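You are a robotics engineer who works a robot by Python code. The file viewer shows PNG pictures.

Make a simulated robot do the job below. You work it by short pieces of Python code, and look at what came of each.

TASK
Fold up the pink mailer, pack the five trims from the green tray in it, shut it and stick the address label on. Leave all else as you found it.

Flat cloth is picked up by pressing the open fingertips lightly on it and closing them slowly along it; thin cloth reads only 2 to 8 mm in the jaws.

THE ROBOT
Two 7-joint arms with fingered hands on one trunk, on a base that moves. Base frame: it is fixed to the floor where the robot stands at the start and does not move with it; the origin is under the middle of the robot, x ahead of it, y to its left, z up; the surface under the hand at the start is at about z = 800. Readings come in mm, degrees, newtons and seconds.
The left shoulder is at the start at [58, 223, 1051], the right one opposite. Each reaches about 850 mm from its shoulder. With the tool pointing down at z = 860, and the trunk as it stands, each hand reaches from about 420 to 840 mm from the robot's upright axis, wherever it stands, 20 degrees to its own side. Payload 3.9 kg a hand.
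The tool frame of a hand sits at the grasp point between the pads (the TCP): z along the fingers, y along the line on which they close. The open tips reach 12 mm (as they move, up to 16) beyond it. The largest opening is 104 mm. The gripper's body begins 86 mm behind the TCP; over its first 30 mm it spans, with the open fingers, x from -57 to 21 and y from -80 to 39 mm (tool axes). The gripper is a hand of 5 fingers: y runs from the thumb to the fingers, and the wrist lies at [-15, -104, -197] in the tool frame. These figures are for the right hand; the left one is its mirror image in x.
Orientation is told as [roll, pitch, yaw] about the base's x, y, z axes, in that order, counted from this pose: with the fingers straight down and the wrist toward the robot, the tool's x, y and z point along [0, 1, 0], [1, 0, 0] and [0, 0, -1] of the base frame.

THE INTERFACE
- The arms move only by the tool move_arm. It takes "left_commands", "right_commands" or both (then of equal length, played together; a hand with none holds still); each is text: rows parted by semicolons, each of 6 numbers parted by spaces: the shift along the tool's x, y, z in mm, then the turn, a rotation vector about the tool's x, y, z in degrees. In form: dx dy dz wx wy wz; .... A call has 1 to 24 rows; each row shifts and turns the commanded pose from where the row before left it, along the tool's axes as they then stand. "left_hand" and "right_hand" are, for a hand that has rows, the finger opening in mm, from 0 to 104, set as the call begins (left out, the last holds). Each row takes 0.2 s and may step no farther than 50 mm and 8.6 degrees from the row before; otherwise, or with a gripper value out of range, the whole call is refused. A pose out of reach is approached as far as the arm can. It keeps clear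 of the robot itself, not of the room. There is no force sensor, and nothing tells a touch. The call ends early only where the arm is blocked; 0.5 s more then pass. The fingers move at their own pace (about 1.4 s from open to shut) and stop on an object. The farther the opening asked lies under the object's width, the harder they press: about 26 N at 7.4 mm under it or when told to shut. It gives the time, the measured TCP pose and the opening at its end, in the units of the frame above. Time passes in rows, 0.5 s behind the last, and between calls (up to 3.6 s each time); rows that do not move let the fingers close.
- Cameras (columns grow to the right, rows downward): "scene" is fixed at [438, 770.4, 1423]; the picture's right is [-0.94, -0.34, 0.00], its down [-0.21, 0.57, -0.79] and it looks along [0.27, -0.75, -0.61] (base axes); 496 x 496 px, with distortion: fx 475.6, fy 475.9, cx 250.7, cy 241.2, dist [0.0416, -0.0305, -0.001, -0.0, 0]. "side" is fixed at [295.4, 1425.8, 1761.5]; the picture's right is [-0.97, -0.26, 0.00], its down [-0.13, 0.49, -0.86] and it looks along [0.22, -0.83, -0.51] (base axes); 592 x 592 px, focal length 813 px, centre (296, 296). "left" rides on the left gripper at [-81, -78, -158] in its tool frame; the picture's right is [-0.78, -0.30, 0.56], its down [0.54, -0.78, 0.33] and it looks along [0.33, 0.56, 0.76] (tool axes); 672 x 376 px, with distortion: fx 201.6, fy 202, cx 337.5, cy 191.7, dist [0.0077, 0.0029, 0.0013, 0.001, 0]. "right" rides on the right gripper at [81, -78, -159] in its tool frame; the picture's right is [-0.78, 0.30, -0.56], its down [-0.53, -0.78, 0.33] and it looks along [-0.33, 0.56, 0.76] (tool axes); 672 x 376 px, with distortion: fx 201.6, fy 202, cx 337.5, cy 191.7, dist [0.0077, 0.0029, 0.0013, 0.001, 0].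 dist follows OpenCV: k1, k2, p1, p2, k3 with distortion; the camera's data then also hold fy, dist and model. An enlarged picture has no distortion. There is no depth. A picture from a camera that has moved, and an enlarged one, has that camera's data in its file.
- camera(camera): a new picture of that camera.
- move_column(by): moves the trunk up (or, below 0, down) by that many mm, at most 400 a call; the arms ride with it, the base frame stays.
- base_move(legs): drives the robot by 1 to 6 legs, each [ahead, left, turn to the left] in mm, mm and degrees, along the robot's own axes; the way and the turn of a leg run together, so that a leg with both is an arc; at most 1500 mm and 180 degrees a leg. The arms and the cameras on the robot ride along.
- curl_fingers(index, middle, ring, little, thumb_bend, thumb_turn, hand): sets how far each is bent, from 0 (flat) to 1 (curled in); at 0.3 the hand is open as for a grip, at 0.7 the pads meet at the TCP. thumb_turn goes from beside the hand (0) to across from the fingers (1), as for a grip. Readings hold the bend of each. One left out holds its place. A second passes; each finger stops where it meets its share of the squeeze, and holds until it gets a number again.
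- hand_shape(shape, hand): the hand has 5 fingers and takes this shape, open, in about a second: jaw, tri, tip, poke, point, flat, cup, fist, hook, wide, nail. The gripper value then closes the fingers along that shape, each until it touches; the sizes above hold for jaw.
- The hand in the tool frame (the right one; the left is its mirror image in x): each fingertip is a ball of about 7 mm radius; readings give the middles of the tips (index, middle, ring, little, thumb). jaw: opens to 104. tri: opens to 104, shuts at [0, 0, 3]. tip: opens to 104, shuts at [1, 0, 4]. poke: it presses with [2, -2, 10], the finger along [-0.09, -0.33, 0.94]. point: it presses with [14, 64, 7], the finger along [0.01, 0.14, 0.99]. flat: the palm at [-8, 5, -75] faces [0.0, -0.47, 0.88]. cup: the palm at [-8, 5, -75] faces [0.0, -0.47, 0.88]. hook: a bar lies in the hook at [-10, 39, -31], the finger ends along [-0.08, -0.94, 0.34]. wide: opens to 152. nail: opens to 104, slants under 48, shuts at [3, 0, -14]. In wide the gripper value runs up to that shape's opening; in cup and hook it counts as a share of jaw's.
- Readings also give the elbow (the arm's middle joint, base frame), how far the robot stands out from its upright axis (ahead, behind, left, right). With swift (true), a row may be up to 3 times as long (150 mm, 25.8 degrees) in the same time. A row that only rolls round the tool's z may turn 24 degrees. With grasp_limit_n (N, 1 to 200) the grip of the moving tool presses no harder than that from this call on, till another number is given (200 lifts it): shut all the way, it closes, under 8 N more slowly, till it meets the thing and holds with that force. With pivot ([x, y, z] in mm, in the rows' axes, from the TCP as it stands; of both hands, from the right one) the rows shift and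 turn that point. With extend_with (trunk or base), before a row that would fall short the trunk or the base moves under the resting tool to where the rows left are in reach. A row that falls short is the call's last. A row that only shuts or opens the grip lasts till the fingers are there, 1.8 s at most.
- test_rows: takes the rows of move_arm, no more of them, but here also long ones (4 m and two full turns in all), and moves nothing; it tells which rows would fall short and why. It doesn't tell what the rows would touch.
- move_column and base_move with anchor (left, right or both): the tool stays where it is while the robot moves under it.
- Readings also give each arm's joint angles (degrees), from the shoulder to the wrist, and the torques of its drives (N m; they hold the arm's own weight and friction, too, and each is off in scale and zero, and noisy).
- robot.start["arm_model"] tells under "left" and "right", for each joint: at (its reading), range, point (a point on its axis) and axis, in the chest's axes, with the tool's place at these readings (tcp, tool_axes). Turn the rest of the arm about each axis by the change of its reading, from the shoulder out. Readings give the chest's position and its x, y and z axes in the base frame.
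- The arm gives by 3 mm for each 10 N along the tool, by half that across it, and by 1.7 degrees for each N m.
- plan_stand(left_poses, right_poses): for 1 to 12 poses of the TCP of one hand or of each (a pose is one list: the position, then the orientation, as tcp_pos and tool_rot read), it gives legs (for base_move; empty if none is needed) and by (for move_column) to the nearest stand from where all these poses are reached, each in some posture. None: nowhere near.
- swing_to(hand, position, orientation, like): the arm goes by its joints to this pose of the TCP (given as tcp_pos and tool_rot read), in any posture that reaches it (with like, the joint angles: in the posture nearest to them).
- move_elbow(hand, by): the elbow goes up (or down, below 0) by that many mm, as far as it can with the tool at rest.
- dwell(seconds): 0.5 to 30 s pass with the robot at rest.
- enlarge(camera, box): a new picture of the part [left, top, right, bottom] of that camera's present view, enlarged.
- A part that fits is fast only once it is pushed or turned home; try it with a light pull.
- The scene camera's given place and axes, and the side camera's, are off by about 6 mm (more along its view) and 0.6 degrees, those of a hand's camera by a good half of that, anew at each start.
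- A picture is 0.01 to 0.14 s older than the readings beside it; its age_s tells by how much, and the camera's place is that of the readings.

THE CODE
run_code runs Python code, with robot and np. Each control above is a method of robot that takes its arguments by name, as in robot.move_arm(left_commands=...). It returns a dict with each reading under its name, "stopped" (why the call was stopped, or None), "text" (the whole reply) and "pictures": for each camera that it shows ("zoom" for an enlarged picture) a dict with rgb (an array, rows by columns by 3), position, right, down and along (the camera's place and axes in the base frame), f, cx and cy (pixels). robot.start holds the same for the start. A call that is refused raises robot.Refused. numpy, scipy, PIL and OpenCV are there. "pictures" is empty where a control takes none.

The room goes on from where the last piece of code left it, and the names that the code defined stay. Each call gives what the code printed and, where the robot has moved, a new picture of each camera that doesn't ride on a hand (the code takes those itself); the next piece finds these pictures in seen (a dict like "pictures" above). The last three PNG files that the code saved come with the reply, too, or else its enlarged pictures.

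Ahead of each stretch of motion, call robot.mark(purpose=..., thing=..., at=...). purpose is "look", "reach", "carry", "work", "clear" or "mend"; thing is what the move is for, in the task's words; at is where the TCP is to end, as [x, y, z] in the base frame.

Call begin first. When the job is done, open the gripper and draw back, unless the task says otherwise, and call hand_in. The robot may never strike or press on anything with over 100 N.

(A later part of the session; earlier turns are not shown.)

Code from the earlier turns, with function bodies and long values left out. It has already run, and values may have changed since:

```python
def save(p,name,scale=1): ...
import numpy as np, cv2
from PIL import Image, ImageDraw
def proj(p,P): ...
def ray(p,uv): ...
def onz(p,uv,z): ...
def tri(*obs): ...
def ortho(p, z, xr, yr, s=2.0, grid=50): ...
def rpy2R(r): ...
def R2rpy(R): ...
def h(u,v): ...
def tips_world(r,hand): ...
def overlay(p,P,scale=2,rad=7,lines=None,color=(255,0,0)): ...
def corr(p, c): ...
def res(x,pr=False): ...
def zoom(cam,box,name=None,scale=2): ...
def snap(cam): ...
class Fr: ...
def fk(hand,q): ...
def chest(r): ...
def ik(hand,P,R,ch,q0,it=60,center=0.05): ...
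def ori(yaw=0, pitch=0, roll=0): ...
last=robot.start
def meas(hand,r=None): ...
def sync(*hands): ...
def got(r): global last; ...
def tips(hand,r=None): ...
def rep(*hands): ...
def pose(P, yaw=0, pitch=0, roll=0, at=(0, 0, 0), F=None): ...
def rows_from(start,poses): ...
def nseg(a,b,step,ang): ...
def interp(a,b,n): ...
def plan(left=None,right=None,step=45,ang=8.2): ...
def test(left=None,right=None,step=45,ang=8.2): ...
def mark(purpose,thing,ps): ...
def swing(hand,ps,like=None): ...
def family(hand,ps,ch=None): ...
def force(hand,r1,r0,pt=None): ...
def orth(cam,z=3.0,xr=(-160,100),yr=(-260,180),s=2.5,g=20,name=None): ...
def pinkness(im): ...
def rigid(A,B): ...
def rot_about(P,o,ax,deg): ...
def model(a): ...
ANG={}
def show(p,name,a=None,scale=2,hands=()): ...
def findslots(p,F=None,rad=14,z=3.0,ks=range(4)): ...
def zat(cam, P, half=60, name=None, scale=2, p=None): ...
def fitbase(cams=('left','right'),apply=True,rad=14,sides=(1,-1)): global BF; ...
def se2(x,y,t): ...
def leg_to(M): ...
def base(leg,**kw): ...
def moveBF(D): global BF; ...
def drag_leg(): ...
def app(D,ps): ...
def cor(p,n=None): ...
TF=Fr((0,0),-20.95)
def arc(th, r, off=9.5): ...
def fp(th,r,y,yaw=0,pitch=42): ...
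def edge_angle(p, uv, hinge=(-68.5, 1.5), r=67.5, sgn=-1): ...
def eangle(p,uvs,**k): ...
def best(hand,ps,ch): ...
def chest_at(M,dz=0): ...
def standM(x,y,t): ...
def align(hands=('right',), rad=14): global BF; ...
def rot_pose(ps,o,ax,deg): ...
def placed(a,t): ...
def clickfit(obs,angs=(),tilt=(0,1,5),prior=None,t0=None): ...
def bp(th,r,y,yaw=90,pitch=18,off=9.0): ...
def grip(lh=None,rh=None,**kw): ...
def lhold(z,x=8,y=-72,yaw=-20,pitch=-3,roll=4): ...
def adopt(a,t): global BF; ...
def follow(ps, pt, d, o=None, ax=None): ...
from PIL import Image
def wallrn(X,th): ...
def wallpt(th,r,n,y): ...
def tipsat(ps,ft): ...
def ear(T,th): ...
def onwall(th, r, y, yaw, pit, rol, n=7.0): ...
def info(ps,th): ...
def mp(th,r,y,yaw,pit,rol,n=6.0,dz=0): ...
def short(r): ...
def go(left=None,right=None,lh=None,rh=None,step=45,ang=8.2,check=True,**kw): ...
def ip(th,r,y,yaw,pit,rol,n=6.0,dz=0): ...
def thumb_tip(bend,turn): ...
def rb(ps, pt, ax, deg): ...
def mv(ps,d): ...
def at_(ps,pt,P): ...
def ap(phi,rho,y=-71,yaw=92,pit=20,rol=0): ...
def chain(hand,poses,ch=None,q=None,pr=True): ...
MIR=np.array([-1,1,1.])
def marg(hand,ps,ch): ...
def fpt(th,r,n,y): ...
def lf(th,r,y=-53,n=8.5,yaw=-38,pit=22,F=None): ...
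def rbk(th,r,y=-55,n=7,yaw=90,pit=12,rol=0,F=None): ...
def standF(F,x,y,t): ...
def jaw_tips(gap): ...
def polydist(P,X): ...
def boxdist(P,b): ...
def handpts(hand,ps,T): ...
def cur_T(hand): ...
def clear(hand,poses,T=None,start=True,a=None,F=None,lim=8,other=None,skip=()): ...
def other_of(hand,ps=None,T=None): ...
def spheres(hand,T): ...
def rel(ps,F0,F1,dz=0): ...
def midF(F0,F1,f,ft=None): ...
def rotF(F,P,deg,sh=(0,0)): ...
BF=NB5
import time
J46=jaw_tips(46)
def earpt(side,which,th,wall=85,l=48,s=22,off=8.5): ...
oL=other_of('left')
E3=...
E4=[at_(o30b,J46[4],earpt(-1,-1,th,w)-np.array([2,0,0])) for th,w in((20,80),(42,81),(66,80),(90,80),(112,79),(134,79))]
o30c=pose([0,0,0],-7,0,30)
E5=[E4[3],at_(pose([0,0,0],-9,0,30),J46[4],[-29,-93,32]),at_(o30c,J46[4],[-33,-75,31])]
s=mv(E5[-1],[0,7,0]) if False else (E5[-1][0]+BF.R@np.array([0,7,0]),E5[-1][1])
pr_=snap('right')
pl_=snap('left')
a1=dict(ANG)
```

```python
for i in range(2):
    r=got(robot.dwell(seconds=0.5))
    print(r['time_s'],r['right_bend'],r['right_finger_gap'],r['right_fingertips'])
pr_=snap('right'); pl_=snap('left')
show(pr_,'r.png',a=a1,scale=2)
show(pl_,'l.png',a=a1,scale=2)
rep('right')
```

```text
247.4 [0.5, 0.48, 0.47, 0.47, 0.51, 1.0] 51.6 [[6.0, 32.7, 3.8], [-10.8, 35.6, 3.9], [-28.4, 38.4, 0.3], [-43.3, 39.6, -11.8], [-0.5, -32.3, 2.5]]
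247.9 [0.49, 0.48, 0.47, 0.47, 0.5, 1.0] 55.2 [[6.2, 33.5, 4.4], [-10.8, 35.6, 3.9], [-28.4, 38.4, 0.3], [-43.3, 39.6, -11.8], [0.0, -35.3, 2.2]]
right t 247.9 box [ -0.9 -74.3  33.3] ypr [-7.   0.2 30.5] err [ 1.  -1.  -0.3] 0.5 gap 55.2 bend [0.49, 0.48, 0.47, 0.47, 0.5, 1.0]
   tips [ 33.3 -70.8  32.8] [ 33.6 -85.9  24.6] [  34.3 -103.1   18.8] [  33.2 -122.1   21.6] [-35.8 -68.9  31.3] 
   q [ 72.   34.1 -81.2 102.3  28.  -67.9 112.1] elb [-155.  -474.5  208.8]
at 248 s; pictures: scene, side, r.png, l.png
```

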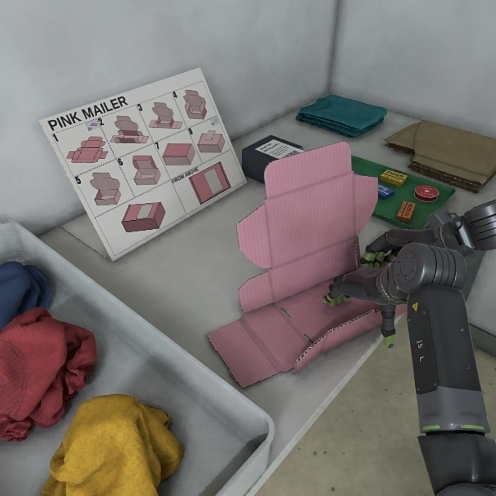

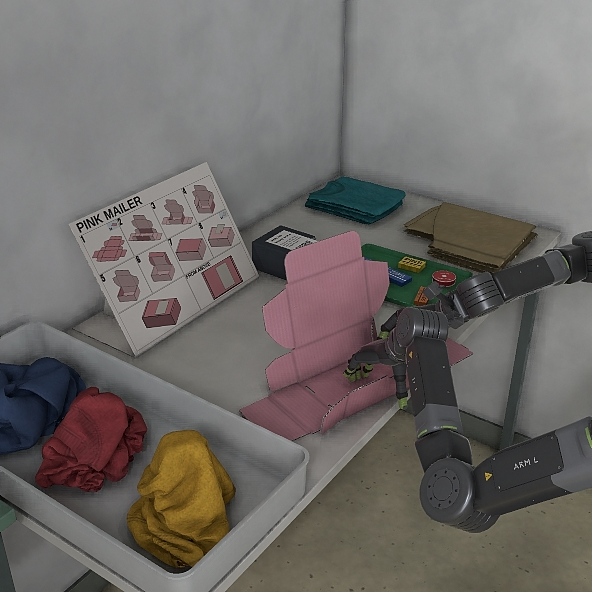

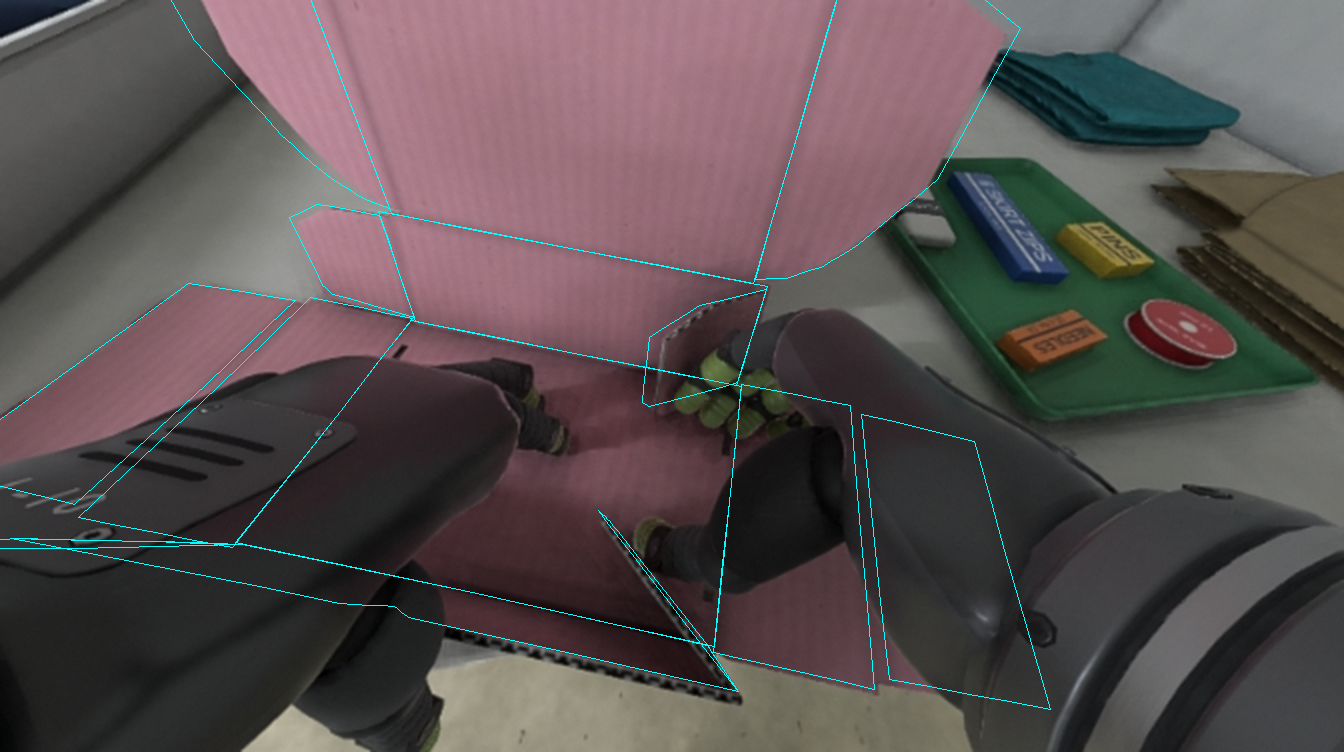

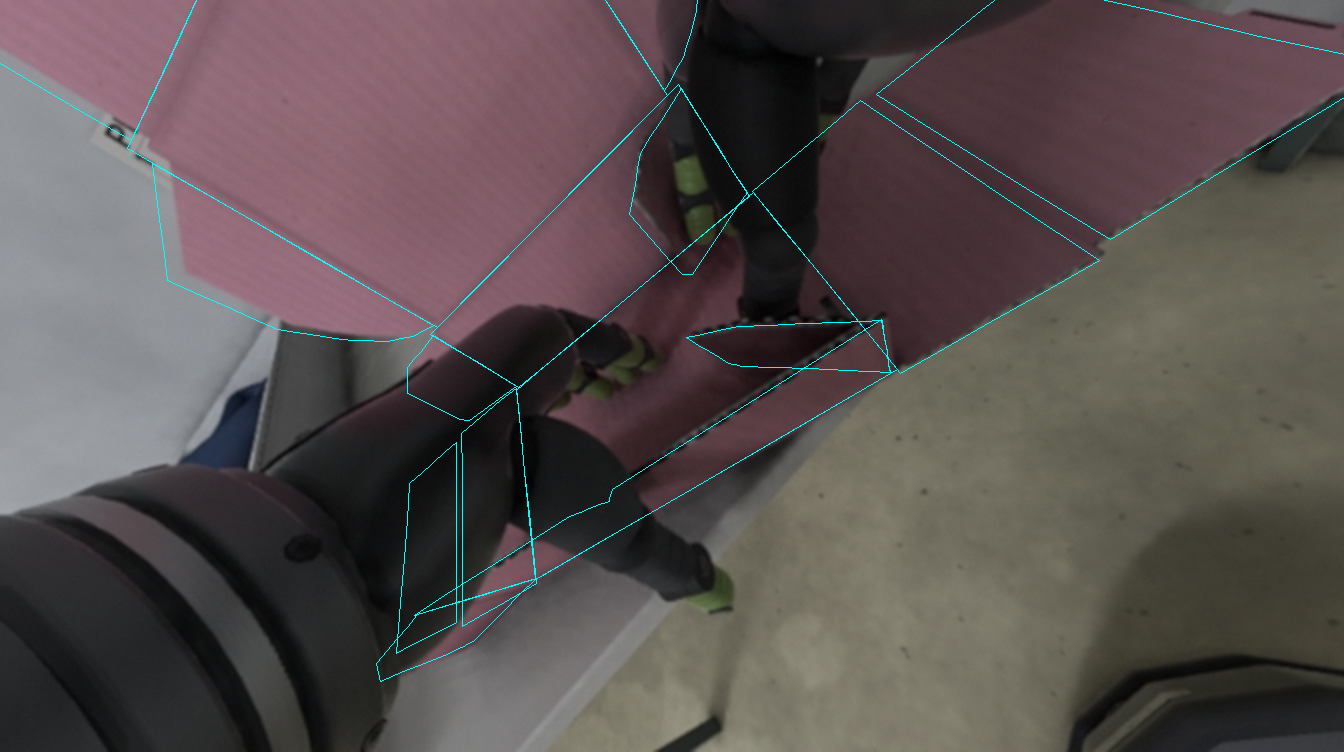

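```python
print(TF.l(BF.c), BF.th-TF.th)
P_,R__,N_=spheres('right',jaw_tips(104))
for nm in ['index','middle','thumb','palm']:
    print(nm,np.c_[P_[N_==nm],R__[N_==nm]].round().tolist())
print(set(N_))
```

```text
[411.5 292.5   0. ] -18.683617747738108
index [[6.0, 59.0, 3.0, 7.0], [7.0, 58.0, -10.0, 8.0], [8.0, 57.0, -23.0, 8.0], [8.0, 54.0, -35.0, 8.0], [9.0, 51.0, -46.0, 10.0], [10.0, 37.0, -54.0, 10.0], [11.0, 24.0, -63.0, 10.0], [12.0, 11.0, -71.0, 12.0]]
middle [[-11.0, 59.0, 4.0, 7.0], [-11.0, 61.0, -10.0, 8.0], [-10.0, 63.0, -25.0, 8.0], [-10.0, 62.0, -37.0, 8.0], [-10.0, 60.0, -49.0, 10.0], [-10.0, 45.0, -56.0, 10.0], [-9.0, 29.0, -62.0, 10.0], [-9.0, 14.0, -69.0, 12.0]]
thumb [[8.0, -34.0, -93.0, 18.0], [7.0, -39.0, -79.0, 17.0], [6.0, -45.0, -66.0, 15.0], [5.0, -49.0, -52.0, 12.0], [3.0, -53.0, -39.0, 11.0], [2.0, -56.0, -25.0, 10.0], [1.0, -58.0, -12.0, 8.0], [0.0, -60.0, 2.0, 8.0]]
palm [[8.0, -4.0, -78.0, 19.0], [-16.0, -4.0, -78.0, 19.0], [-42.0, -4.0, -78.0, 19.0], [8.0, -21.0, -88.0, 19.0], [-16.0, -21.0, -88.0, 19.0], [-42.0, -21.0, -88.0, 19.0], [8.0, -39.0, -97.0, 19.0], [-16.0, -39.0, -97.0, 19.0], [-42.0, -39.0, -97.0, 19.0], [6.0, -55.0, -106.0, 19.0], [-11.0, -55.0, -106.0, 19.0], [-29.0, -55.0, -106.0, 19.0]]
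{np.str_('ring'), np.str_('middle'), np.str_('little'), np.str_('palm'), np.str_('wrist'), np.str_('cam'), np.str_('thumb'), np.str_('index')}
at 248 s; pictures: none, as the robot has not moved
```

```python
from scipy.optimize import minimize
sb=lambda t:np.interp(t,[0,25,42,77,135,180],[0,25,34,47,56,58])
def chain2(ph,ps_):
    d=lambda a:np.array([np.cos(np.radians(a)),np.sin(np.radians(a))])
    O=np.array([107,1.5]); S1=O+68*d(ph); S2=S1+6.5*d(ph+ps_/2); return O,S1,S2,S2+67*d(ph+ps_)
def contacts(q,C,Rr):
    O,S1,S2,E=chain2(*q); out=[]
    for A,B in((O,S1),(S1,S2),(S2,E)):
        L=np.linalg.norm(B-A); e=(B-A)/L; r=(C-A)@e; rc=np.clip(r,0,L); dv=C-(A+rc[:,None]*e); out.append((Rr+1.5-np.linalg.norm(dv,axis=1),r,dv@np.array([e[1],-e[0]])))
    return out
def simflap(hand,poses,T,rho=1,mu=0.3,block=200,side=-1,pr=True,q0=(0,0),rest0=(0,0)):
    q=np.array(q0,float); rest=np.array(rest0,float); k=0.0035*1000*np.pi/180; prev=None; log=[]
    for j in range(1,len(poses)):
        for p in interp(poses[j-1],poses[j],max(1,nseg(poses[j-1],poses[j],2.5,1.5))):
            W,Rr,N=handpts(hand,p,T); Pb=BF.l(W); m_=np.abs(Pb[:,0])<68
            C=np.c_[side*Pb[:,1],Pb[:,2]]; Rr=np.where(m_,Rr,-50)
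            def en(x):
                e=0
                for th,r0,w in((x[0],rest[0],1),(x[1]/2,rest[1],2*rho)):
                    el=th-r0; y=sb(max(th,25))
                    e+=w*k*(0.5*el*el if el<y else y*el-0.5*y*y)
                cs=contacts(x,C,Rr)
                for pen,r,d in cs: e+=2.5*(np.maximum(pen,0)**2).sum()
                if prev is not None:
                    i,Nf,r0=prev; e+=mu*Nf*np.sqrt((cs[2][1][i]-r0)**2+0.04)
                e+=5*max(0,x[0]-block)**2+5*max(0,x[0]-135)**2+5*min(0,x[0])**2+0.02*((x-q)**2).sum()
                return e
            q=minimize(en,q,method='Nelder-Mead',options=dict(xatol=.1,fatol=.01,initial_simplex=[q,q+[1,0],q+[0,1]])).x
            for i_,th in enumerate((q[0],q[1]/2)): rest[i_]=max(rest[i_],th-sb(max(th,0)))
            cs=contacts(q,C,Rr); pen,r,d=cs[2]; i=pen.argmax()
            prev=(i,min(10,5*pen[i]),r[i]) if pen[i]>0 and r[i]<67 else None
        i0=cs[0][0].argmax()
        log.append('%3.0f/%3.0f r%3.0f %s%d%s'%(q[0],q[1],r[i],N[i][0],i%8,('*' if pen[i]<-1 else ' ')+('T' if cs[0][0][i0]>0 else ' ')))
    if pr: print('rho',rho,'mu',mu,'blk',block,' | '.join(log))
    return q
J104=jaw_tips(104); MT=J104[1]
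def tipat(ph,ps_,r,off=8.5):
    O,S1,S2,E=chain2(ph,ps_); e=(E-S2)/67; return S2+r*e+off*np.array([e[1],-e[0]])
KP=[((20,35,48),40),((40,45,48),40),((60,60,48),40),((75,80,48),35),((85,105,48),28),((90,135,46),15),((90,160,42),6),((90,180,38),0)]
for (a_,p_) in KP: print(a_,tipat(*a_).round())
SP=[pose([-30,-222,-40],90,40,0,at=MT)]+[pose([-20,-tipat(*a_)[0],tipat(*a_)[1]],90,p_,0,at=MT) for a_,p_ in KP]
t0=time.time()
for rho in(0.5,1,2):
    for blk in(92,200): simflap('right',SP,J104,rho,0.3,blk)
print(time.time()-t0)
```

```text
(20, 35, 48) [211.  63.]
(40, 45, 48) [175.  98.]
(60, 60, 48) [124. 113.]
(75, 80, 48) [ 82. 101.]
(85, 105, 48) [59. 74.]
(90, 135, 46) [62. 45.]
(90, 160, 42) [78. 34.]
(90, 180, 38) [92. 32.]
rho 0.5 mu 0.3 blk 92  19/ 38 r 63 m1   |  32/ 60 r 55 m0   |  13/ 36 r 66 t5   |  26/ 47 r  0 t7   |  20/ 92 r  3 t6 T |  24/ 99 r 76 p0   |  17/ 76 r 65 t2   |  12/ 71 r 70 t3  
rho 0.5 mu 0.3 blk 200  19/ 38 r 63 m1   |  32/ 60 r 55 m0   |  13/ 36 r 66 t5   |  26/ 47 r  0 t7   |  20/ 92 r  3 t6 T |  24/ 99 r 76 p0   |  17/ 76 r 65 t2   |  12/ 71 r 70 t3  
rho 1 mu 0.3 blk 92  25/ 27 r 60 m1   |  47/ 29 r 44 m0   |  71/ 37 r 40 m0   |  92/ 50 r 31 m0   |  92/ 99 r 39 m0   |  42/110 r 72 i5   |  32/117 r 74 i5   |  22/ 90 r 82 p0  
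rho 1 mu 0.3 blk 200  25/ 27 r 60 m1   |  47/ 29 r 44 m0   |  71/ 37 r 40 m0   |  92/ 49 r 31 m0   | 126/ 19 r 10 m0   | 140/  1 r-10 r0*T | 138/  0 r-21 m1*T | 130/  0 r-17 m2*T
rho 2 mu 0.3 blk 92  31/ 15 r 73 m2   |  53/ 15 r 43 m0   |  79/ 18 r 37 m0   |  93/ 48 r 31 m0   |  92/ 98 r 39 m0   |  82/135 r 55 m0   |  64/154 r 63 m0   |  45/163 r 63 m0  
rho 2 mu 0.3 blk 200  31/ 15 r 73 m2   |  53/ 15 r 43 m0   |  79/ 18 r 37 m0   | 104/ 16 r 27 m0   | 127/  9 r 11 m0   | 140/  0 r -9 r0*T | 138/  0 r-21 m1*T | 130/  0 r-17 m2*T
7.7010862827301025
at 248 s; pictures: none, as the robot has not moved
```

```python
J40=jaw_tips(40); MT=J40[1]
ch=chest(last)
for P_ in ([-48,-232,-18],[-35,-180,80],[-15,-95,105]):
  print(P_)
  for yw in (50,70,90):
    row=[]
    for p_ in (30,45,60,75,90):
        s=pose(P_,yw,p_,0,at=MT); b=best('right',s,ch); row.append('%d:e%.0f m%.0f'%(p_,b[2],b[3]))
    print('  ',yw,row)
print([ (j['range']) for j in robot.start['arm_model']['right']['joints']] if 'joints' in robot.start['arm_model']['right'] else robot.start['arm_model']['right'])
```

```text
[-48, -232, -18]
   50 ['30:e0 m25', '45:e0 m32', '60:e0 m30', '75:e0 m19', '90:e0 m15']
   70 ['30:e0 m38', '45:e0 m46', '60:e0 m57', '75:e0 m47', '90:e0 m30']
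   90 ['30:e0 m51', '45:e0 m49', '60:e0 m49', '75:e0 m31', '90:e0 m8']
[-35, -180, 80]
   50 ['30:e0 m18', '45:e0 m21', '60:e0 m29', '75:e0 m22', '90:e0 m13']
   70 ['30:e0 m30', '45:e0 m34', '60:e0 m42', '75:e0 m52', '90:e0 m37']
   90 ['30:e0 m47', '45:e0 m49', '60:e0 m60', '75:e0 m50', '90:e0 m35']
[-15, -95, 105]
   50 ['30:e0 m25', '45:e0 m26', '60:e0 m33', '75:e0 m44', '90:e0 m16']
   70 ['30:e0 m36', '45:e0 m38', '60:e0 m44', '75:e0 m49', '90:e0 m32']
   90 ['30:e0 m53', '45:e0 m51', '60:e0 m56', '75:e0 m58', '90:e0 m42']
{'at': [5.28, 124.6, 31.12, 122.97, 104.44, -64.01, 50.54], 'range': [[-66.0, 170.0], [-23.0, 147.0], [-147.0, 147.0], [2.0, 144.0], [-164.0, 164.0], [-115.0, 115.0], [-172.0, 172.0]], 'point': [[38.2, -152.7, 0.5], [38.2, -222.2, 0.6], [32.9, -303.1, 56.2], [37.0, -485.8, 196.1], [113.7, -429.3, 222.1], [259.8, -286.5, 245.6], [299.8, -286.5, 207.9]], 'axis': [[-0.0001, -1.0, 0.0008], [-0.9956, 0.0001, -0.0937], [-0.0533, -0.8227, 0.5659], [-0.5805, 0.4867, 0.6528], [0.7106, 0.6942, 0.1144], [0.5297, -0.635, 0.5623], [0.7276, -0.0004, -0.686]], 'slides': [False, False, False, False, False, False, False], 'tcp': [395.9, -271.6, 68.8], 'tool_axes': [[-0.0001, 1.0, -0.0008], [0.9857, 0.0003, 0.1683], [0.1683, -0.0008, -0.9857]]}
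at 248 s; pictures: none, as the robot has not moved
```

```python
def mkpath(K,side=-1): return [pose([x,side*y,z],-side*yw,p_,0,at=MT*(MIR if side>0 else 1)) for x,y,z,yw,p_ in K]
K=[(-48,230,-20,80,70),(-48,224,15,80,70),(-46,205,55,82,68),(-38,172,90,86,62),(-25,135,106,90,54),(-10,100,106,90,45),(-4,76,94,90,36),(0,64,76,90,27),(0,60,58,90,16),(0,60,44,90,5)]
SP=mkpath(K)
for s in SP: print(tipsat(s,J40)[[1,4]].round().tolist(), BF.l(s[0]).round())
for rho in(0.5,0.75,1,1.5):
    for mu,blk in((0.3,92),(0.3,200),(0.8,200)): simflap('right',SP,J40,rho,mu,blk)
```

```text
[[-48.0, -230.0, -20.0], [-62.0, -248.0, -72.0]] [ -61. -241.  -44.]
[[-48.0, -224.0, 15.0], [-62.0, -242.0, -37.0]] [ -61. -235.   -9.]
[[-46.0, -205.0, 55.0], [-60.0, -225.0, 4.0]] [ -59. -217.   31.]
[[-38.0, -172.0, 90.0], [-51.0, -198.0, 41.0]] [ -50. -188.   68.]
[[-25.0, -135.0, 106.0], [-36.0, -169.0, 61.0]] [ -36. -154.   86.]
[[-10.0, -100.0, 106.0], [-21.0, -140.0, 67.0]] [ -21. -122.   89.]
[[-4.0, -76.0, 94.0], [-15.0, -122.0, 62.0]] [ -15. -101.   81.]
[[0.0, -64.0, 76.0], [-11.0, -114.0, 52.0]] [-11. -90.  67.]
[[0.0, -60.0, 58.0], [-11.0, -114.0, 44.0]] [-11. -87.  54.]
[[0.0, -60.0, 44.0], [-11.0, -116.0, 40.0]] [-11. -88.  46.]
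rho 0.5 mu 0.3 blk 92  41/-51 r 74 m2   |  28/ 25 r 63 m2   |  43/ 44 r 37 i0   |  42/ 81 r 57 i0   |  29/120 r 37 t7   |  24/136 r 54 t7   |  20/149 r 59 t7   |  15/156 r 60 t7   |  11/159 r 60 t7  
rho 0.5 mu 0.3 blk 200  41/-51 r 74 m2   |  28/ 25 r 63 m2   |  43/ 44 r 37 i0   |  42/ 81 r 57 i0   |  29/120 r 37 t7   |  24/136 r 54 t7   |  20/149 r 59 t7   |  15/156 r 60 t7   |  11/159 r 60 t7  
rho 0.5 mu 0.8 blk 200  29/-31 r 66 m2   |  28/ 24 r 63 m2   |  45/ 40 r 36 i0   |  54/ 64 r 44 i0   |  69/ 73 r 46 i0 T |  84/ 79 r 40 i0 T |  91/ 98 r 37 i0 T |  92/120 r 41 m0 T |  90/134 r 50 m0 T
rho 0.75 mu 0.3 blk 92  31/-34 r 67 m2   |  30/ 20 r 63 m2   |  48/ 32 r 35 i0   |  64/ 44 r 36 i0   |  76/ 61 r 38 i0   |  84/ 79 r 39 i0 T |  91/ 98 r 37 i0 T |  92/120 r 41 m0 T |  89/134 r 50 m0 T
rho 0.75 mu 0.3 blk 200  31/-34 r 67 m2   |  30/ 20 r 63 m2   |  48/ 32 r 35 i0   |  64/ 44 r 36 i0   |  76/ 61 r 38 i0   |  84/ 79 r 39 i0 T |  91/ 98 r 37 i0 T |  92/120 r 41 m0 T |  89/134 r 50 m0 T
rho 0.75 mu 0.8 blk 200  29/-31 r 66 m2   |  55/-30 r 70 m2   |  49/ 29 r 34 i0   |  66/ 40 r 35 i0   |  79/ 55 r 36 i0   |  87/ 75 r 36 i0   |  91/ 98 r 37 i0 T |  92/120 r 40 m0 T |  90/134 r 49 m0 T
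rho 1 mu 0.3 blk 92  30/-33 r 67 m2   |  31/ 17 r 62 m2   |  50/ 25 r 34 i0   |  69/ 32 r 34 i0   |  87/ 37 r 31 i0   |  92/ 66 r 31 i0   |  92/ 98 r 36 i0 T |  92/120 r 41 m0 T |  89/134 r 50 m0 T
rho 1 mu 0.3 blk 200  30/-33 r 67 m2   |  31/ 17 r 62 m2   |  50/ 25 r 34 i0   |  69/ 32 r 34 i0   |  87/ 37 r 31 i0   | 104/ 37 r 23 i0   | 123/ 19 r 10 i0   | 136/ 10 r -2 i0   | 142/  0 r  3 m1 T
rho 1 mu 0.8 blk 200  29/-30 r 66 m2   |  54/-30 r 70 m2   |  51/ 23 r 34 i0   |  70/ 30 r 34 i0   |  85/ 42 r 32 i0   |  92/ 66 r 31 i0   |  96/ 94 r 31 i0   |  92/120 r 40 m0 T |  90/134 r 49 m0 T
rho 1.5 mu 0.3 blk 92  30/-32 r 66 m2   |  33/ 13 r 62 m2   |  53/ 18 r 33 i0   |  73/ 21 r 33 i0   |  92/ 22 r 29 i0   |  92/ 65 r 31 i0   |  92/ 97 r 36 i0   |  92/120 r 41 m0 T |  90/134 r 49 m0 T
rho 1.5 mu 0.3 blk 200  30/-32 r 66 m2   |  33/ 13 r 62 m2   |  53/ 18 r 33 i0   |  73/ 21 r 33 i0   |  92/ 22 r 29 i0   | 109/ 20 r 22 i0   | 124/ 12 r 10 i0   | 136/  7 r -2 i0   | 142/  0 r  3 m1 T
rho 1.5 mu 0.8 blk 200  28/-29 r 65 m2   |  53/-40 r 67 i2   |  53/ 17 r 33 i0   |  73/ 21 r 33 i0   |  92/ 22 r 29 i0   | 109/ 20 r 22 i0   | 125/  9 r 11 i0   | 136/  4 r -2 i0   | 142/ -0 r  3 m1 T
at 248 s; pictures: none, as the robot has not moved
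```

```python
K=[(-55,238,-16,80,80),(-55,234,15,80,80),(-52,216,50,82,78),(-42,184,88,86,70),(-28,143,110,90,60),(-14,104,112,90,50),(-6,76,96,90,38),(-2,63,76,90,27),(0,59,58,90,16),(0,60,44,90,5)]
SP=mkpath(K)
for rho in(0.6,0.8,1,1.4):
    for mu,blk in((0.3,92),(0.8,200)): simflap('right',SP,J40,rho,mu,blk)
ANG.update(eBR=68,eFR=70,F=79,B=76)
AP=[pose([-3,-140,35],-5,0,30),pose([-20,-215,75],25,15,25),pose([-55,-290,50],60,50,8),mkpath([(-58,272,-14,78,76)])[0],SP[0]]
clear('right',AP,T=[55,45,40,40,40],lim=15,other=oL)
chain('right',AP+SP[1:])
```

```text
rho 0.6 mu 0.3 blk 92   7/ 14 r 77 m2   |  17/ 29 r 59 m1   |  36/ 43 r 44 i0   |  45/ 68 r 55 i0   |  37/114 r 27 t7   |  25/136 r 54 t7   |  20/149 r 60 t7   |  15/156 r 61 t7   |  10/159 r 61 t7  
rho 0.6 mu 0.8 blk 200   7/ 14 r 77 m2   |  17/ 29 r 59 m1   |  38/ 40 r 43 i0   |  55/ 52 r 47 i0   |  68/ 67 r 50 i0   |  85/ 75 r 40 i0 T |  92/ 97 r 37 i0 T |  94/119 r 40 m0 T |  90/134 r 49 m0 T
rho 0.8 mu 0.3 blk 92   8/ 13 r 77 m2   |  18/ 27 r 74 m2   |  41/ 33 r 41 i0   |  59/ 43 r 43 i0   |  73/ 58 r 45 i0   |  85/ 74 r 39 i0 T |  92/ 97 r 37 i0 T |  92/119 r 41 m0 T |  89/134 r 50 m0 T
rho 0.8 mu 0.8 blk 200   8/ 13 r 77 m2   |  18/ 27 r 74 m2   |  41/ 31 r 41 i0   |  61/ 39 r 42 i0   |  75/ 53 r 43 i0   |  85/ 75 r 40 i0 T |  92/ 97 r 37 i0 T |  94/119 r 40 m0 T |  90/134 r 49 m0 T
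rho 1 mu 0.3 blk 92   9/ 11 r 76 m2   |  20/ 24 r 73 m2   |  43/ 27 r 40 i0   |  63/ 34 r 41 i0   |  81/ 42 r 39 i0   |  91/ 64 r 33 i0   |  92/ 97 r 37 i0 T |  92/119 r 41 m0 T |  89/134 r 50 m0 T
rho 1 mu 0.8 blk 200   9/ 11 r 76 m2   |  20/ 24 r 73 m2   |  44/ 26 r 40 i0   |  64/ 31 r 41 i0   |  79/ 45 r 40 i0   |  86/ 74 r 39 i0   |  92/ 97 r 36 i0 T |  94/119 r 39 m0 T |  90/134 r 49 m0 T
rho 1.4 mu 0.3 blk 92  11/  9 r 76 m2   |  23/ 18 r 72 m2   |  46/ 20 r 40 i0   |  67/ 24 r 40 i0   |  87/ 26 r 36 i0   |  92/ 62 r 32 i0   |  92/ 97 r 37 i0 T |  92/119 r 41 m0 T |  90/134 r 49 m0 T
rho 1.4 mu 0.8 blk 200  11/  9 r 76 m2   |  23/ 18 r 72 m2   |  46/ 19 r 40 i0   |  68/ 23 r 39 i0   |  87/ 27 r 36 i0   | 105/ 28 r 24 i0   | 125/ 11 r 11 i0   | 137/  6 r -1 i0   | 142/ -0 r  3 m1 T
  r 0 [  -3. -140.   35.] {'base': (10, 'ring'), 'eFR': (-11, 'thumb'), 'eBR': (-11, 'middle'), 'oR': (10, 'ring'), 'table': (13, 'ring')}
  r 1 [ -20. -215.   75.] {'eFR': (15, 'thumb'), 'eBR': (6, 'index')}
  r 2 [ -55. -290.   50.] {}
  r 3 [ -71. -280.  -40.] {'iR': (12, 'index')}
  r 4 [ -67. -245.  -42.] {'iR': (-3, 'middle'), 'table': (14, 'little')}
r tcp [  -3. -140.   35.] wrist [-116. -242.  198.] elb [-188. -536.  189.] [ 63.  45. -71. 109.  29. -66. 103.] e 0.0 mg 35
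r tcp [ -20. -215.   75.] wrist [-111. -364.  214.] elb [-242. -636.  241.] [ 63.  66. -71. 117.  45. -34.  65.] e 0.0 mg 27
r tcp [ -55. -290.   50.] wrist [-126. -497.   94.] elb [-328. -687.  216.] [ 14.  74. -38. 106.  18.  27.  48.] e 0.0 mg 38
r tcp [ -71. -280.  -40.] wrist [-101. -495.  -93.] elb [-323. -596.   87.] [ 18.  46. -42.  66.   7.  74.  41.] e 0.0 mg 41
r tcp [ -67. -245.  -42.] wrist [ -89. -456. -111.] elb [-312. -560.   67.] [ 22.  39. -43.  60.   5.  78.  42.] e 0.0 mg 37
r tcp [ -67. -241.  -11.] wrist [ -89. -452.  -80.] elb [-316. -579.   77.] [ 20.  43. -41.  69.   6.  72.  43.] e 0.0 mg 43
r tcp [ -64. -224.   24.] wrist [ -79. -438.  -37.] elb [-308. -590.   91.] [ 22.  46. -41.  77.   5.  65.  46.] e 0.0 mg 50
r tcp [ -54. -196.   64.] wrist [ -54. -418.   33.] elb [-280. -599.  122.] [ 30.  51. -46.  84.   0.  54.  56.] e 0.0 mg 60
r tcp [ -39. -160.   88.] wrist [ -24. -383.   97.] elb [-240. -587.  155.] [ 45.  52. -55.  86.  -9.  46.  70.] e 0.0 mg 58
r tcp [ -25. -125.   94.] wrist [ -10. -342.  141.] elb [-208. -568.  184.] [ 58.  50. -66.  86. -19.  38.  83.] e 0.0 mg 58
r tcp [ -17. -100.   82.] wrist [  -2. -303.  173.] elb [-179. -545.  223.] [ 72.  47. -80.  86. -30.  33.  98.] e 0.0 mg 58
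r tcp [-13. -89.  67.] wrist [   2. -271.  195.] elb [-159. -520.  259.] [ 83.  43. -92.  84. -40.  31. 112.] e 0.0 mg 55
r tcp [-11. -86.  54.] wrist [   4. -241.  215.] elb [-146. -493.  291.] [  91.   39. -102.   82.  -50.   33.  126.] e 0.0 mg 45
r tcp [-11. -88.  46.] wrist [   4. -208.  233.] elb [-138. -465.  311.] [  96.   34. -106.   79.  -60.   39.  139.] e 0.0 mg 33
at 248 s; pictures: none, as the robot has not moved
```

```python
AP=[pose([-2,-125,34],-6,0,30),pose([-5,-168,42],0,2,30),pose([-22,-222,72],25,16,24),pose([-55,-290,45],60,50,8),mkpath([(-58,274,-14,78,77)])[0]]
mark('clear','right ears of the pink mailer',AP[1])
go(right=AP[:2],step=[15,25])
mark('reach','right side flap of the pink mailer',SP[0])
go(right=AP[2:],rh=40,step=40)
rep()
pr_=snap('right'); pl_=snap('left')
fitbase(cams=('left',),apply=False)
show(pr_,'r.png',scale=2,hands=('right',))
show(pl_,'l.png',scale=2,hands=('right',))
```

```text
left t 253.2 box [-54.5  -2.3  14.2] ypr [-0.8 -0.1  0.1] err [ 7.1 -7.9 12.2] 4.9 gap 105.7 bend [0.3, 0.28, 0.3, 0.31, 0.3, 0.97]
   tips [  4.4 -10.2  11.6] [ 8.3  7.4 11.3] [ 5.1 24.2 13.8] [ 3.2 40.  33.5] [-114.9   -1.2   12.3] 
   q [ 50.3  13.  -45.9  93.4  24.5 -82.5  28.6] elb [-400.6  155.8   97.6]
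right t 253.2 box [ -69.9 -283.2  -39.3] ypr [78.2 77.3  0. ] err [ 1.  -1.7  0.5] 0.4 gap 40.3 bend [0.55, 0.55, 0.55, 0.55, 0.54, 1.0]
   tips [ -74.  -271.9  -13.8] [ -57.5 -275.8  -13.4] [ -41.5 -282.9  -12.3] [ -28.5 -297.6   -8.5] [ -70.3 -286.2  -67.1] 
   q [ 11.5  37.  -21.1  63.5 -11.6  77.1  52. ] elb [-350.  -563.    55.6]
   left 0 2.2 1.3 0.94
too few slots
at 253 s; pictures: scene, side, r.png, l.png
```

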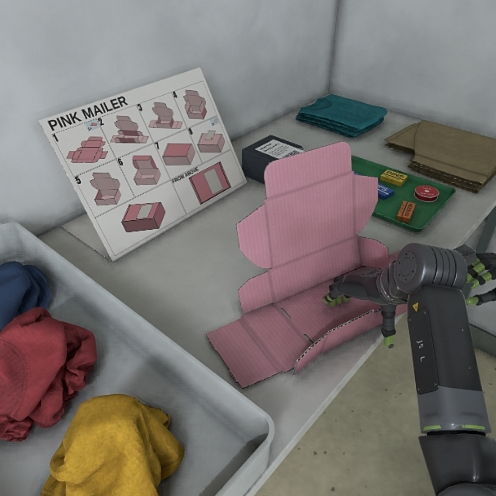

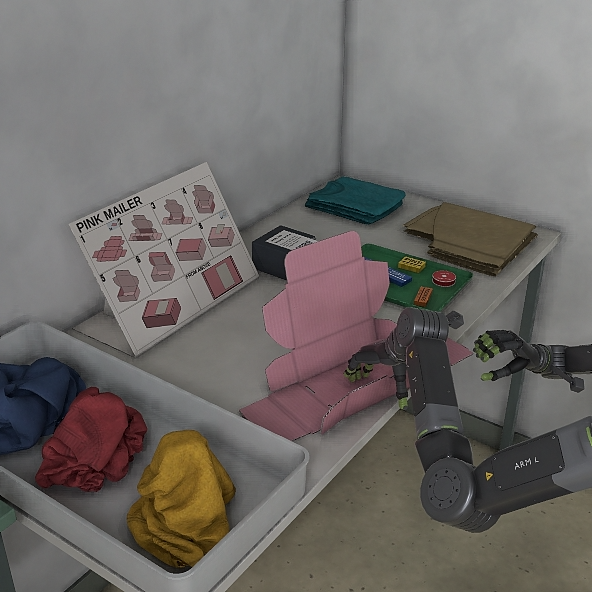

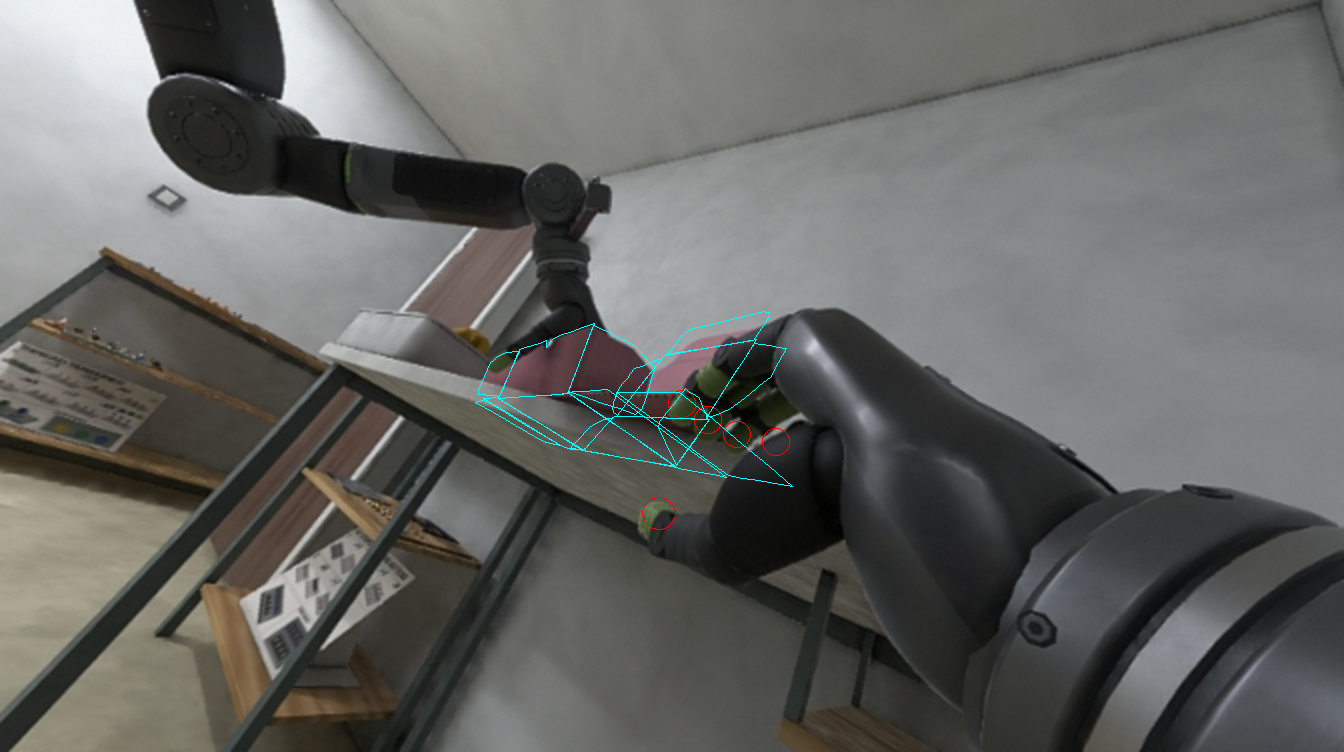

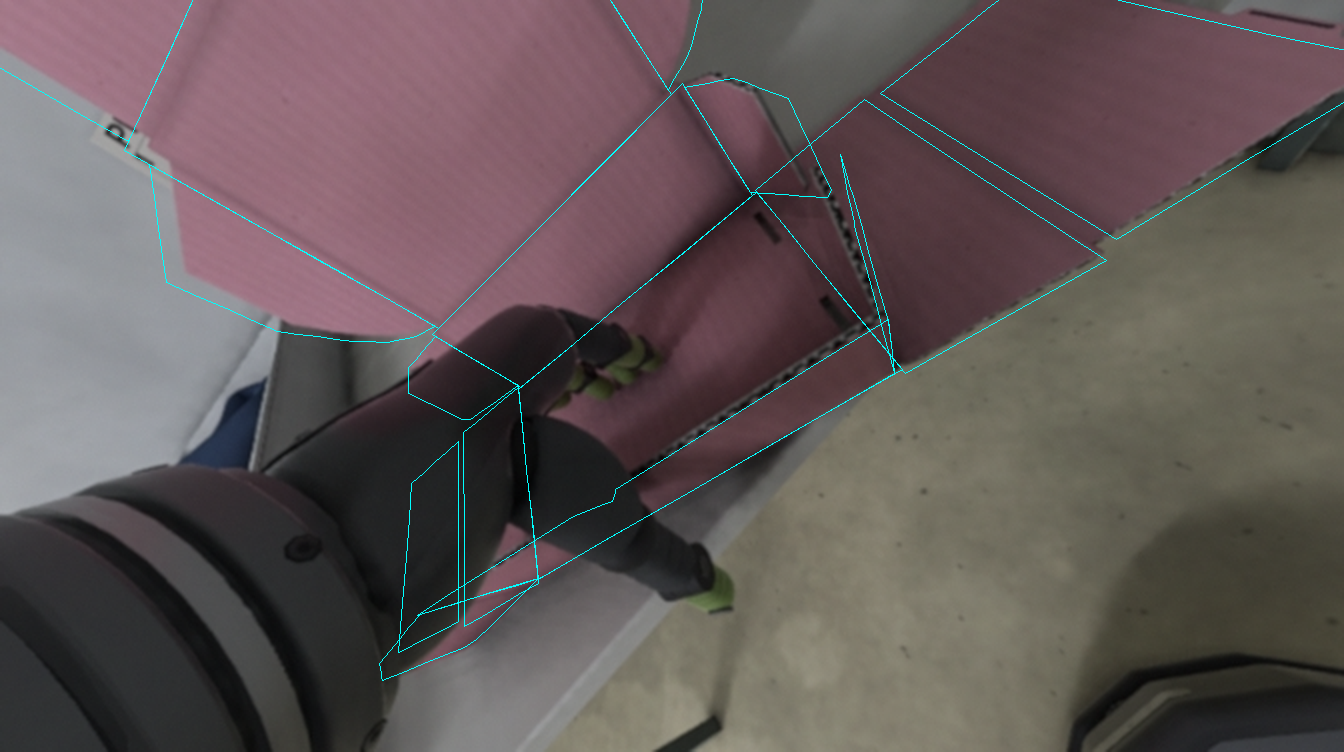

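```python
ANG.update(eBR=80,eFR=78,F=79,B=74,lid=1)
z=zat('side',[-60,-280,-10],half=100)
W,Rr,N=handpts('right',meas('right'),cur_T('right'))
im=Image.fromarray(z['rgb']).resize((z['rgb'].shape[1]*2,z['rgb'].shape[0]*2),Image.LANCZOS); d=ImageDraw.Draw(im)
for w_,r_,n_ in zip(W,Rr,N):
    if n_ in('index','thumb','middle'):
        u,v=proj(z,w_)[0]*2; rr=r_*z['f']/((w_-z['position'])@z['along'])*2
        d.ellipse([u-rr,v-rr,u+rr,v+rr],outline={'index':'red','thumb':'yellow','middle':'cyan'}[n_])
X=model(ANG)['iR']; d.line([tuple(p*2) for p in proj(z,BF.w(X))],fill='white')
im.save('z1.png')
P_,R__,N_=spheres('right',cur_T('right')); print(P_[N_=='middle'].round(), P_[N_=='index'].round())
```

```text
[[-11.  27.   4.]
 [-10.  37.  -8.]
 [-10.  46. -19.]
 [-10.  50. -30.]
 [-10.  55. -40.]
 [-10.  41. -50.]
 [ -9.  28. -59.]
 [ -9.  14. -69.]] [[  6.  27.   4.]
 [  7.  34.  -7.]
 [  8.  41. -19.]
 [  9.  43. -29.]
 [  9.  46. -40.]
 [ 10.  34. -50.]
 [ 11.  23. -61.]
 [ 12.  11. -71.]]
at 253 s; pictures: z1.png
```

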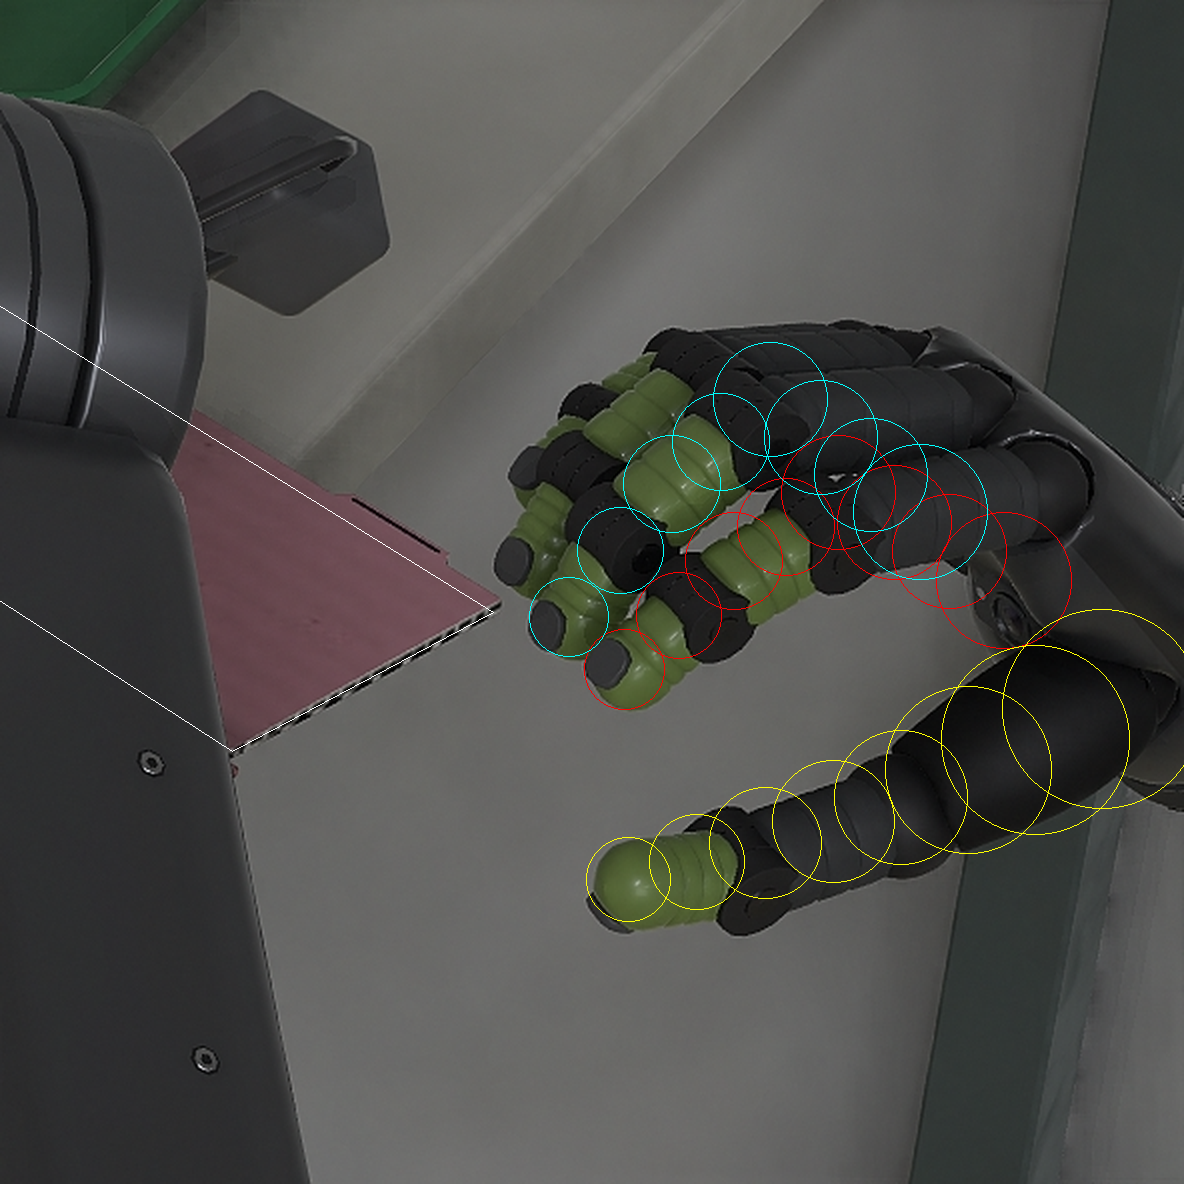

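```python
K=[(-56,240,-20,76,85),(-55,238,0,76,85),(-54,233,22,78,84),(-52,217,52,82,80)]
SP=mkpath(K)
clear('right',SP,T=40,lim=15)
mark('work','right side wall of the pink mailer',mkpath([(0,60,44,90,5)])[0])
go(right=SP,step=[14,8,8,10])
rep()
pl_=snap('left')
a1=dict(ANG); a1.update(oR=21,iR=24)
show(pl_,'l.png',a=a1,scale=2,hands=('right',))
z=zat('side',[-30,-190,30],half=110); show(z,'z1.png',a=a1)
pr_=snap('right'); show(pr_,'r.png',a=a1,scale=2)
```

```text
r 0 [ -68. -244.  -47.] {'iR': (2, 'middle')}
  r 1 [ -67. -242.  -27.] {'iR': (-8, 'ring')}
  r 2 [ -66. -237.   -5.] {'iR': (-3, 'middle')}
  r 3 [ -64. -224.   26.] {'iR': (-5, 'thumb')}
left t 256.9 box [-54.5  -2.7  14.2] ypr [-0.8 -0.   0.1] err [ 7.1 -8.3 12.2] 5.0 gap 105.7 bend [0.3, 0.28, 0.3, 0.31, 0.3, 0.97]
   tips [  4.4 -10.6  11.7] [ 8.4  7.1 11.4] [ 5.1 23.8 13.9] [ 3.2 39.6 33.6] [-114.8   -1.6   12.2] 
   q [ 50.3  12.9 -45.9  93.4  24.5 -82.5  28.6] elb [-400.6  155.8   97.6]
right t 256.9 box [ -62.4 -226.    25.7] ypr [84.5 80.1 -2.3] err [ 1.7 -1.9  0. ] 0.5 gap 40.1 bend [0.55, 0.55, 0.55, 0.55, 0.54, 1.0]
   tips [ -67.7 -216.2   51.6] [ -51.  -219.    52.1] [ -34.5 -225.    53.2] [ -20.6 -238.9   56.5] [ -62.3 -227.7   -2.2] 
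   q [ 15.4  36.9 -23.2  74.5 -11.7  68.2  56.9] elb [-338.2 -559.6   57.3]
at 257 s; pictures: scene, side, l.png, z1.png, r.png
```

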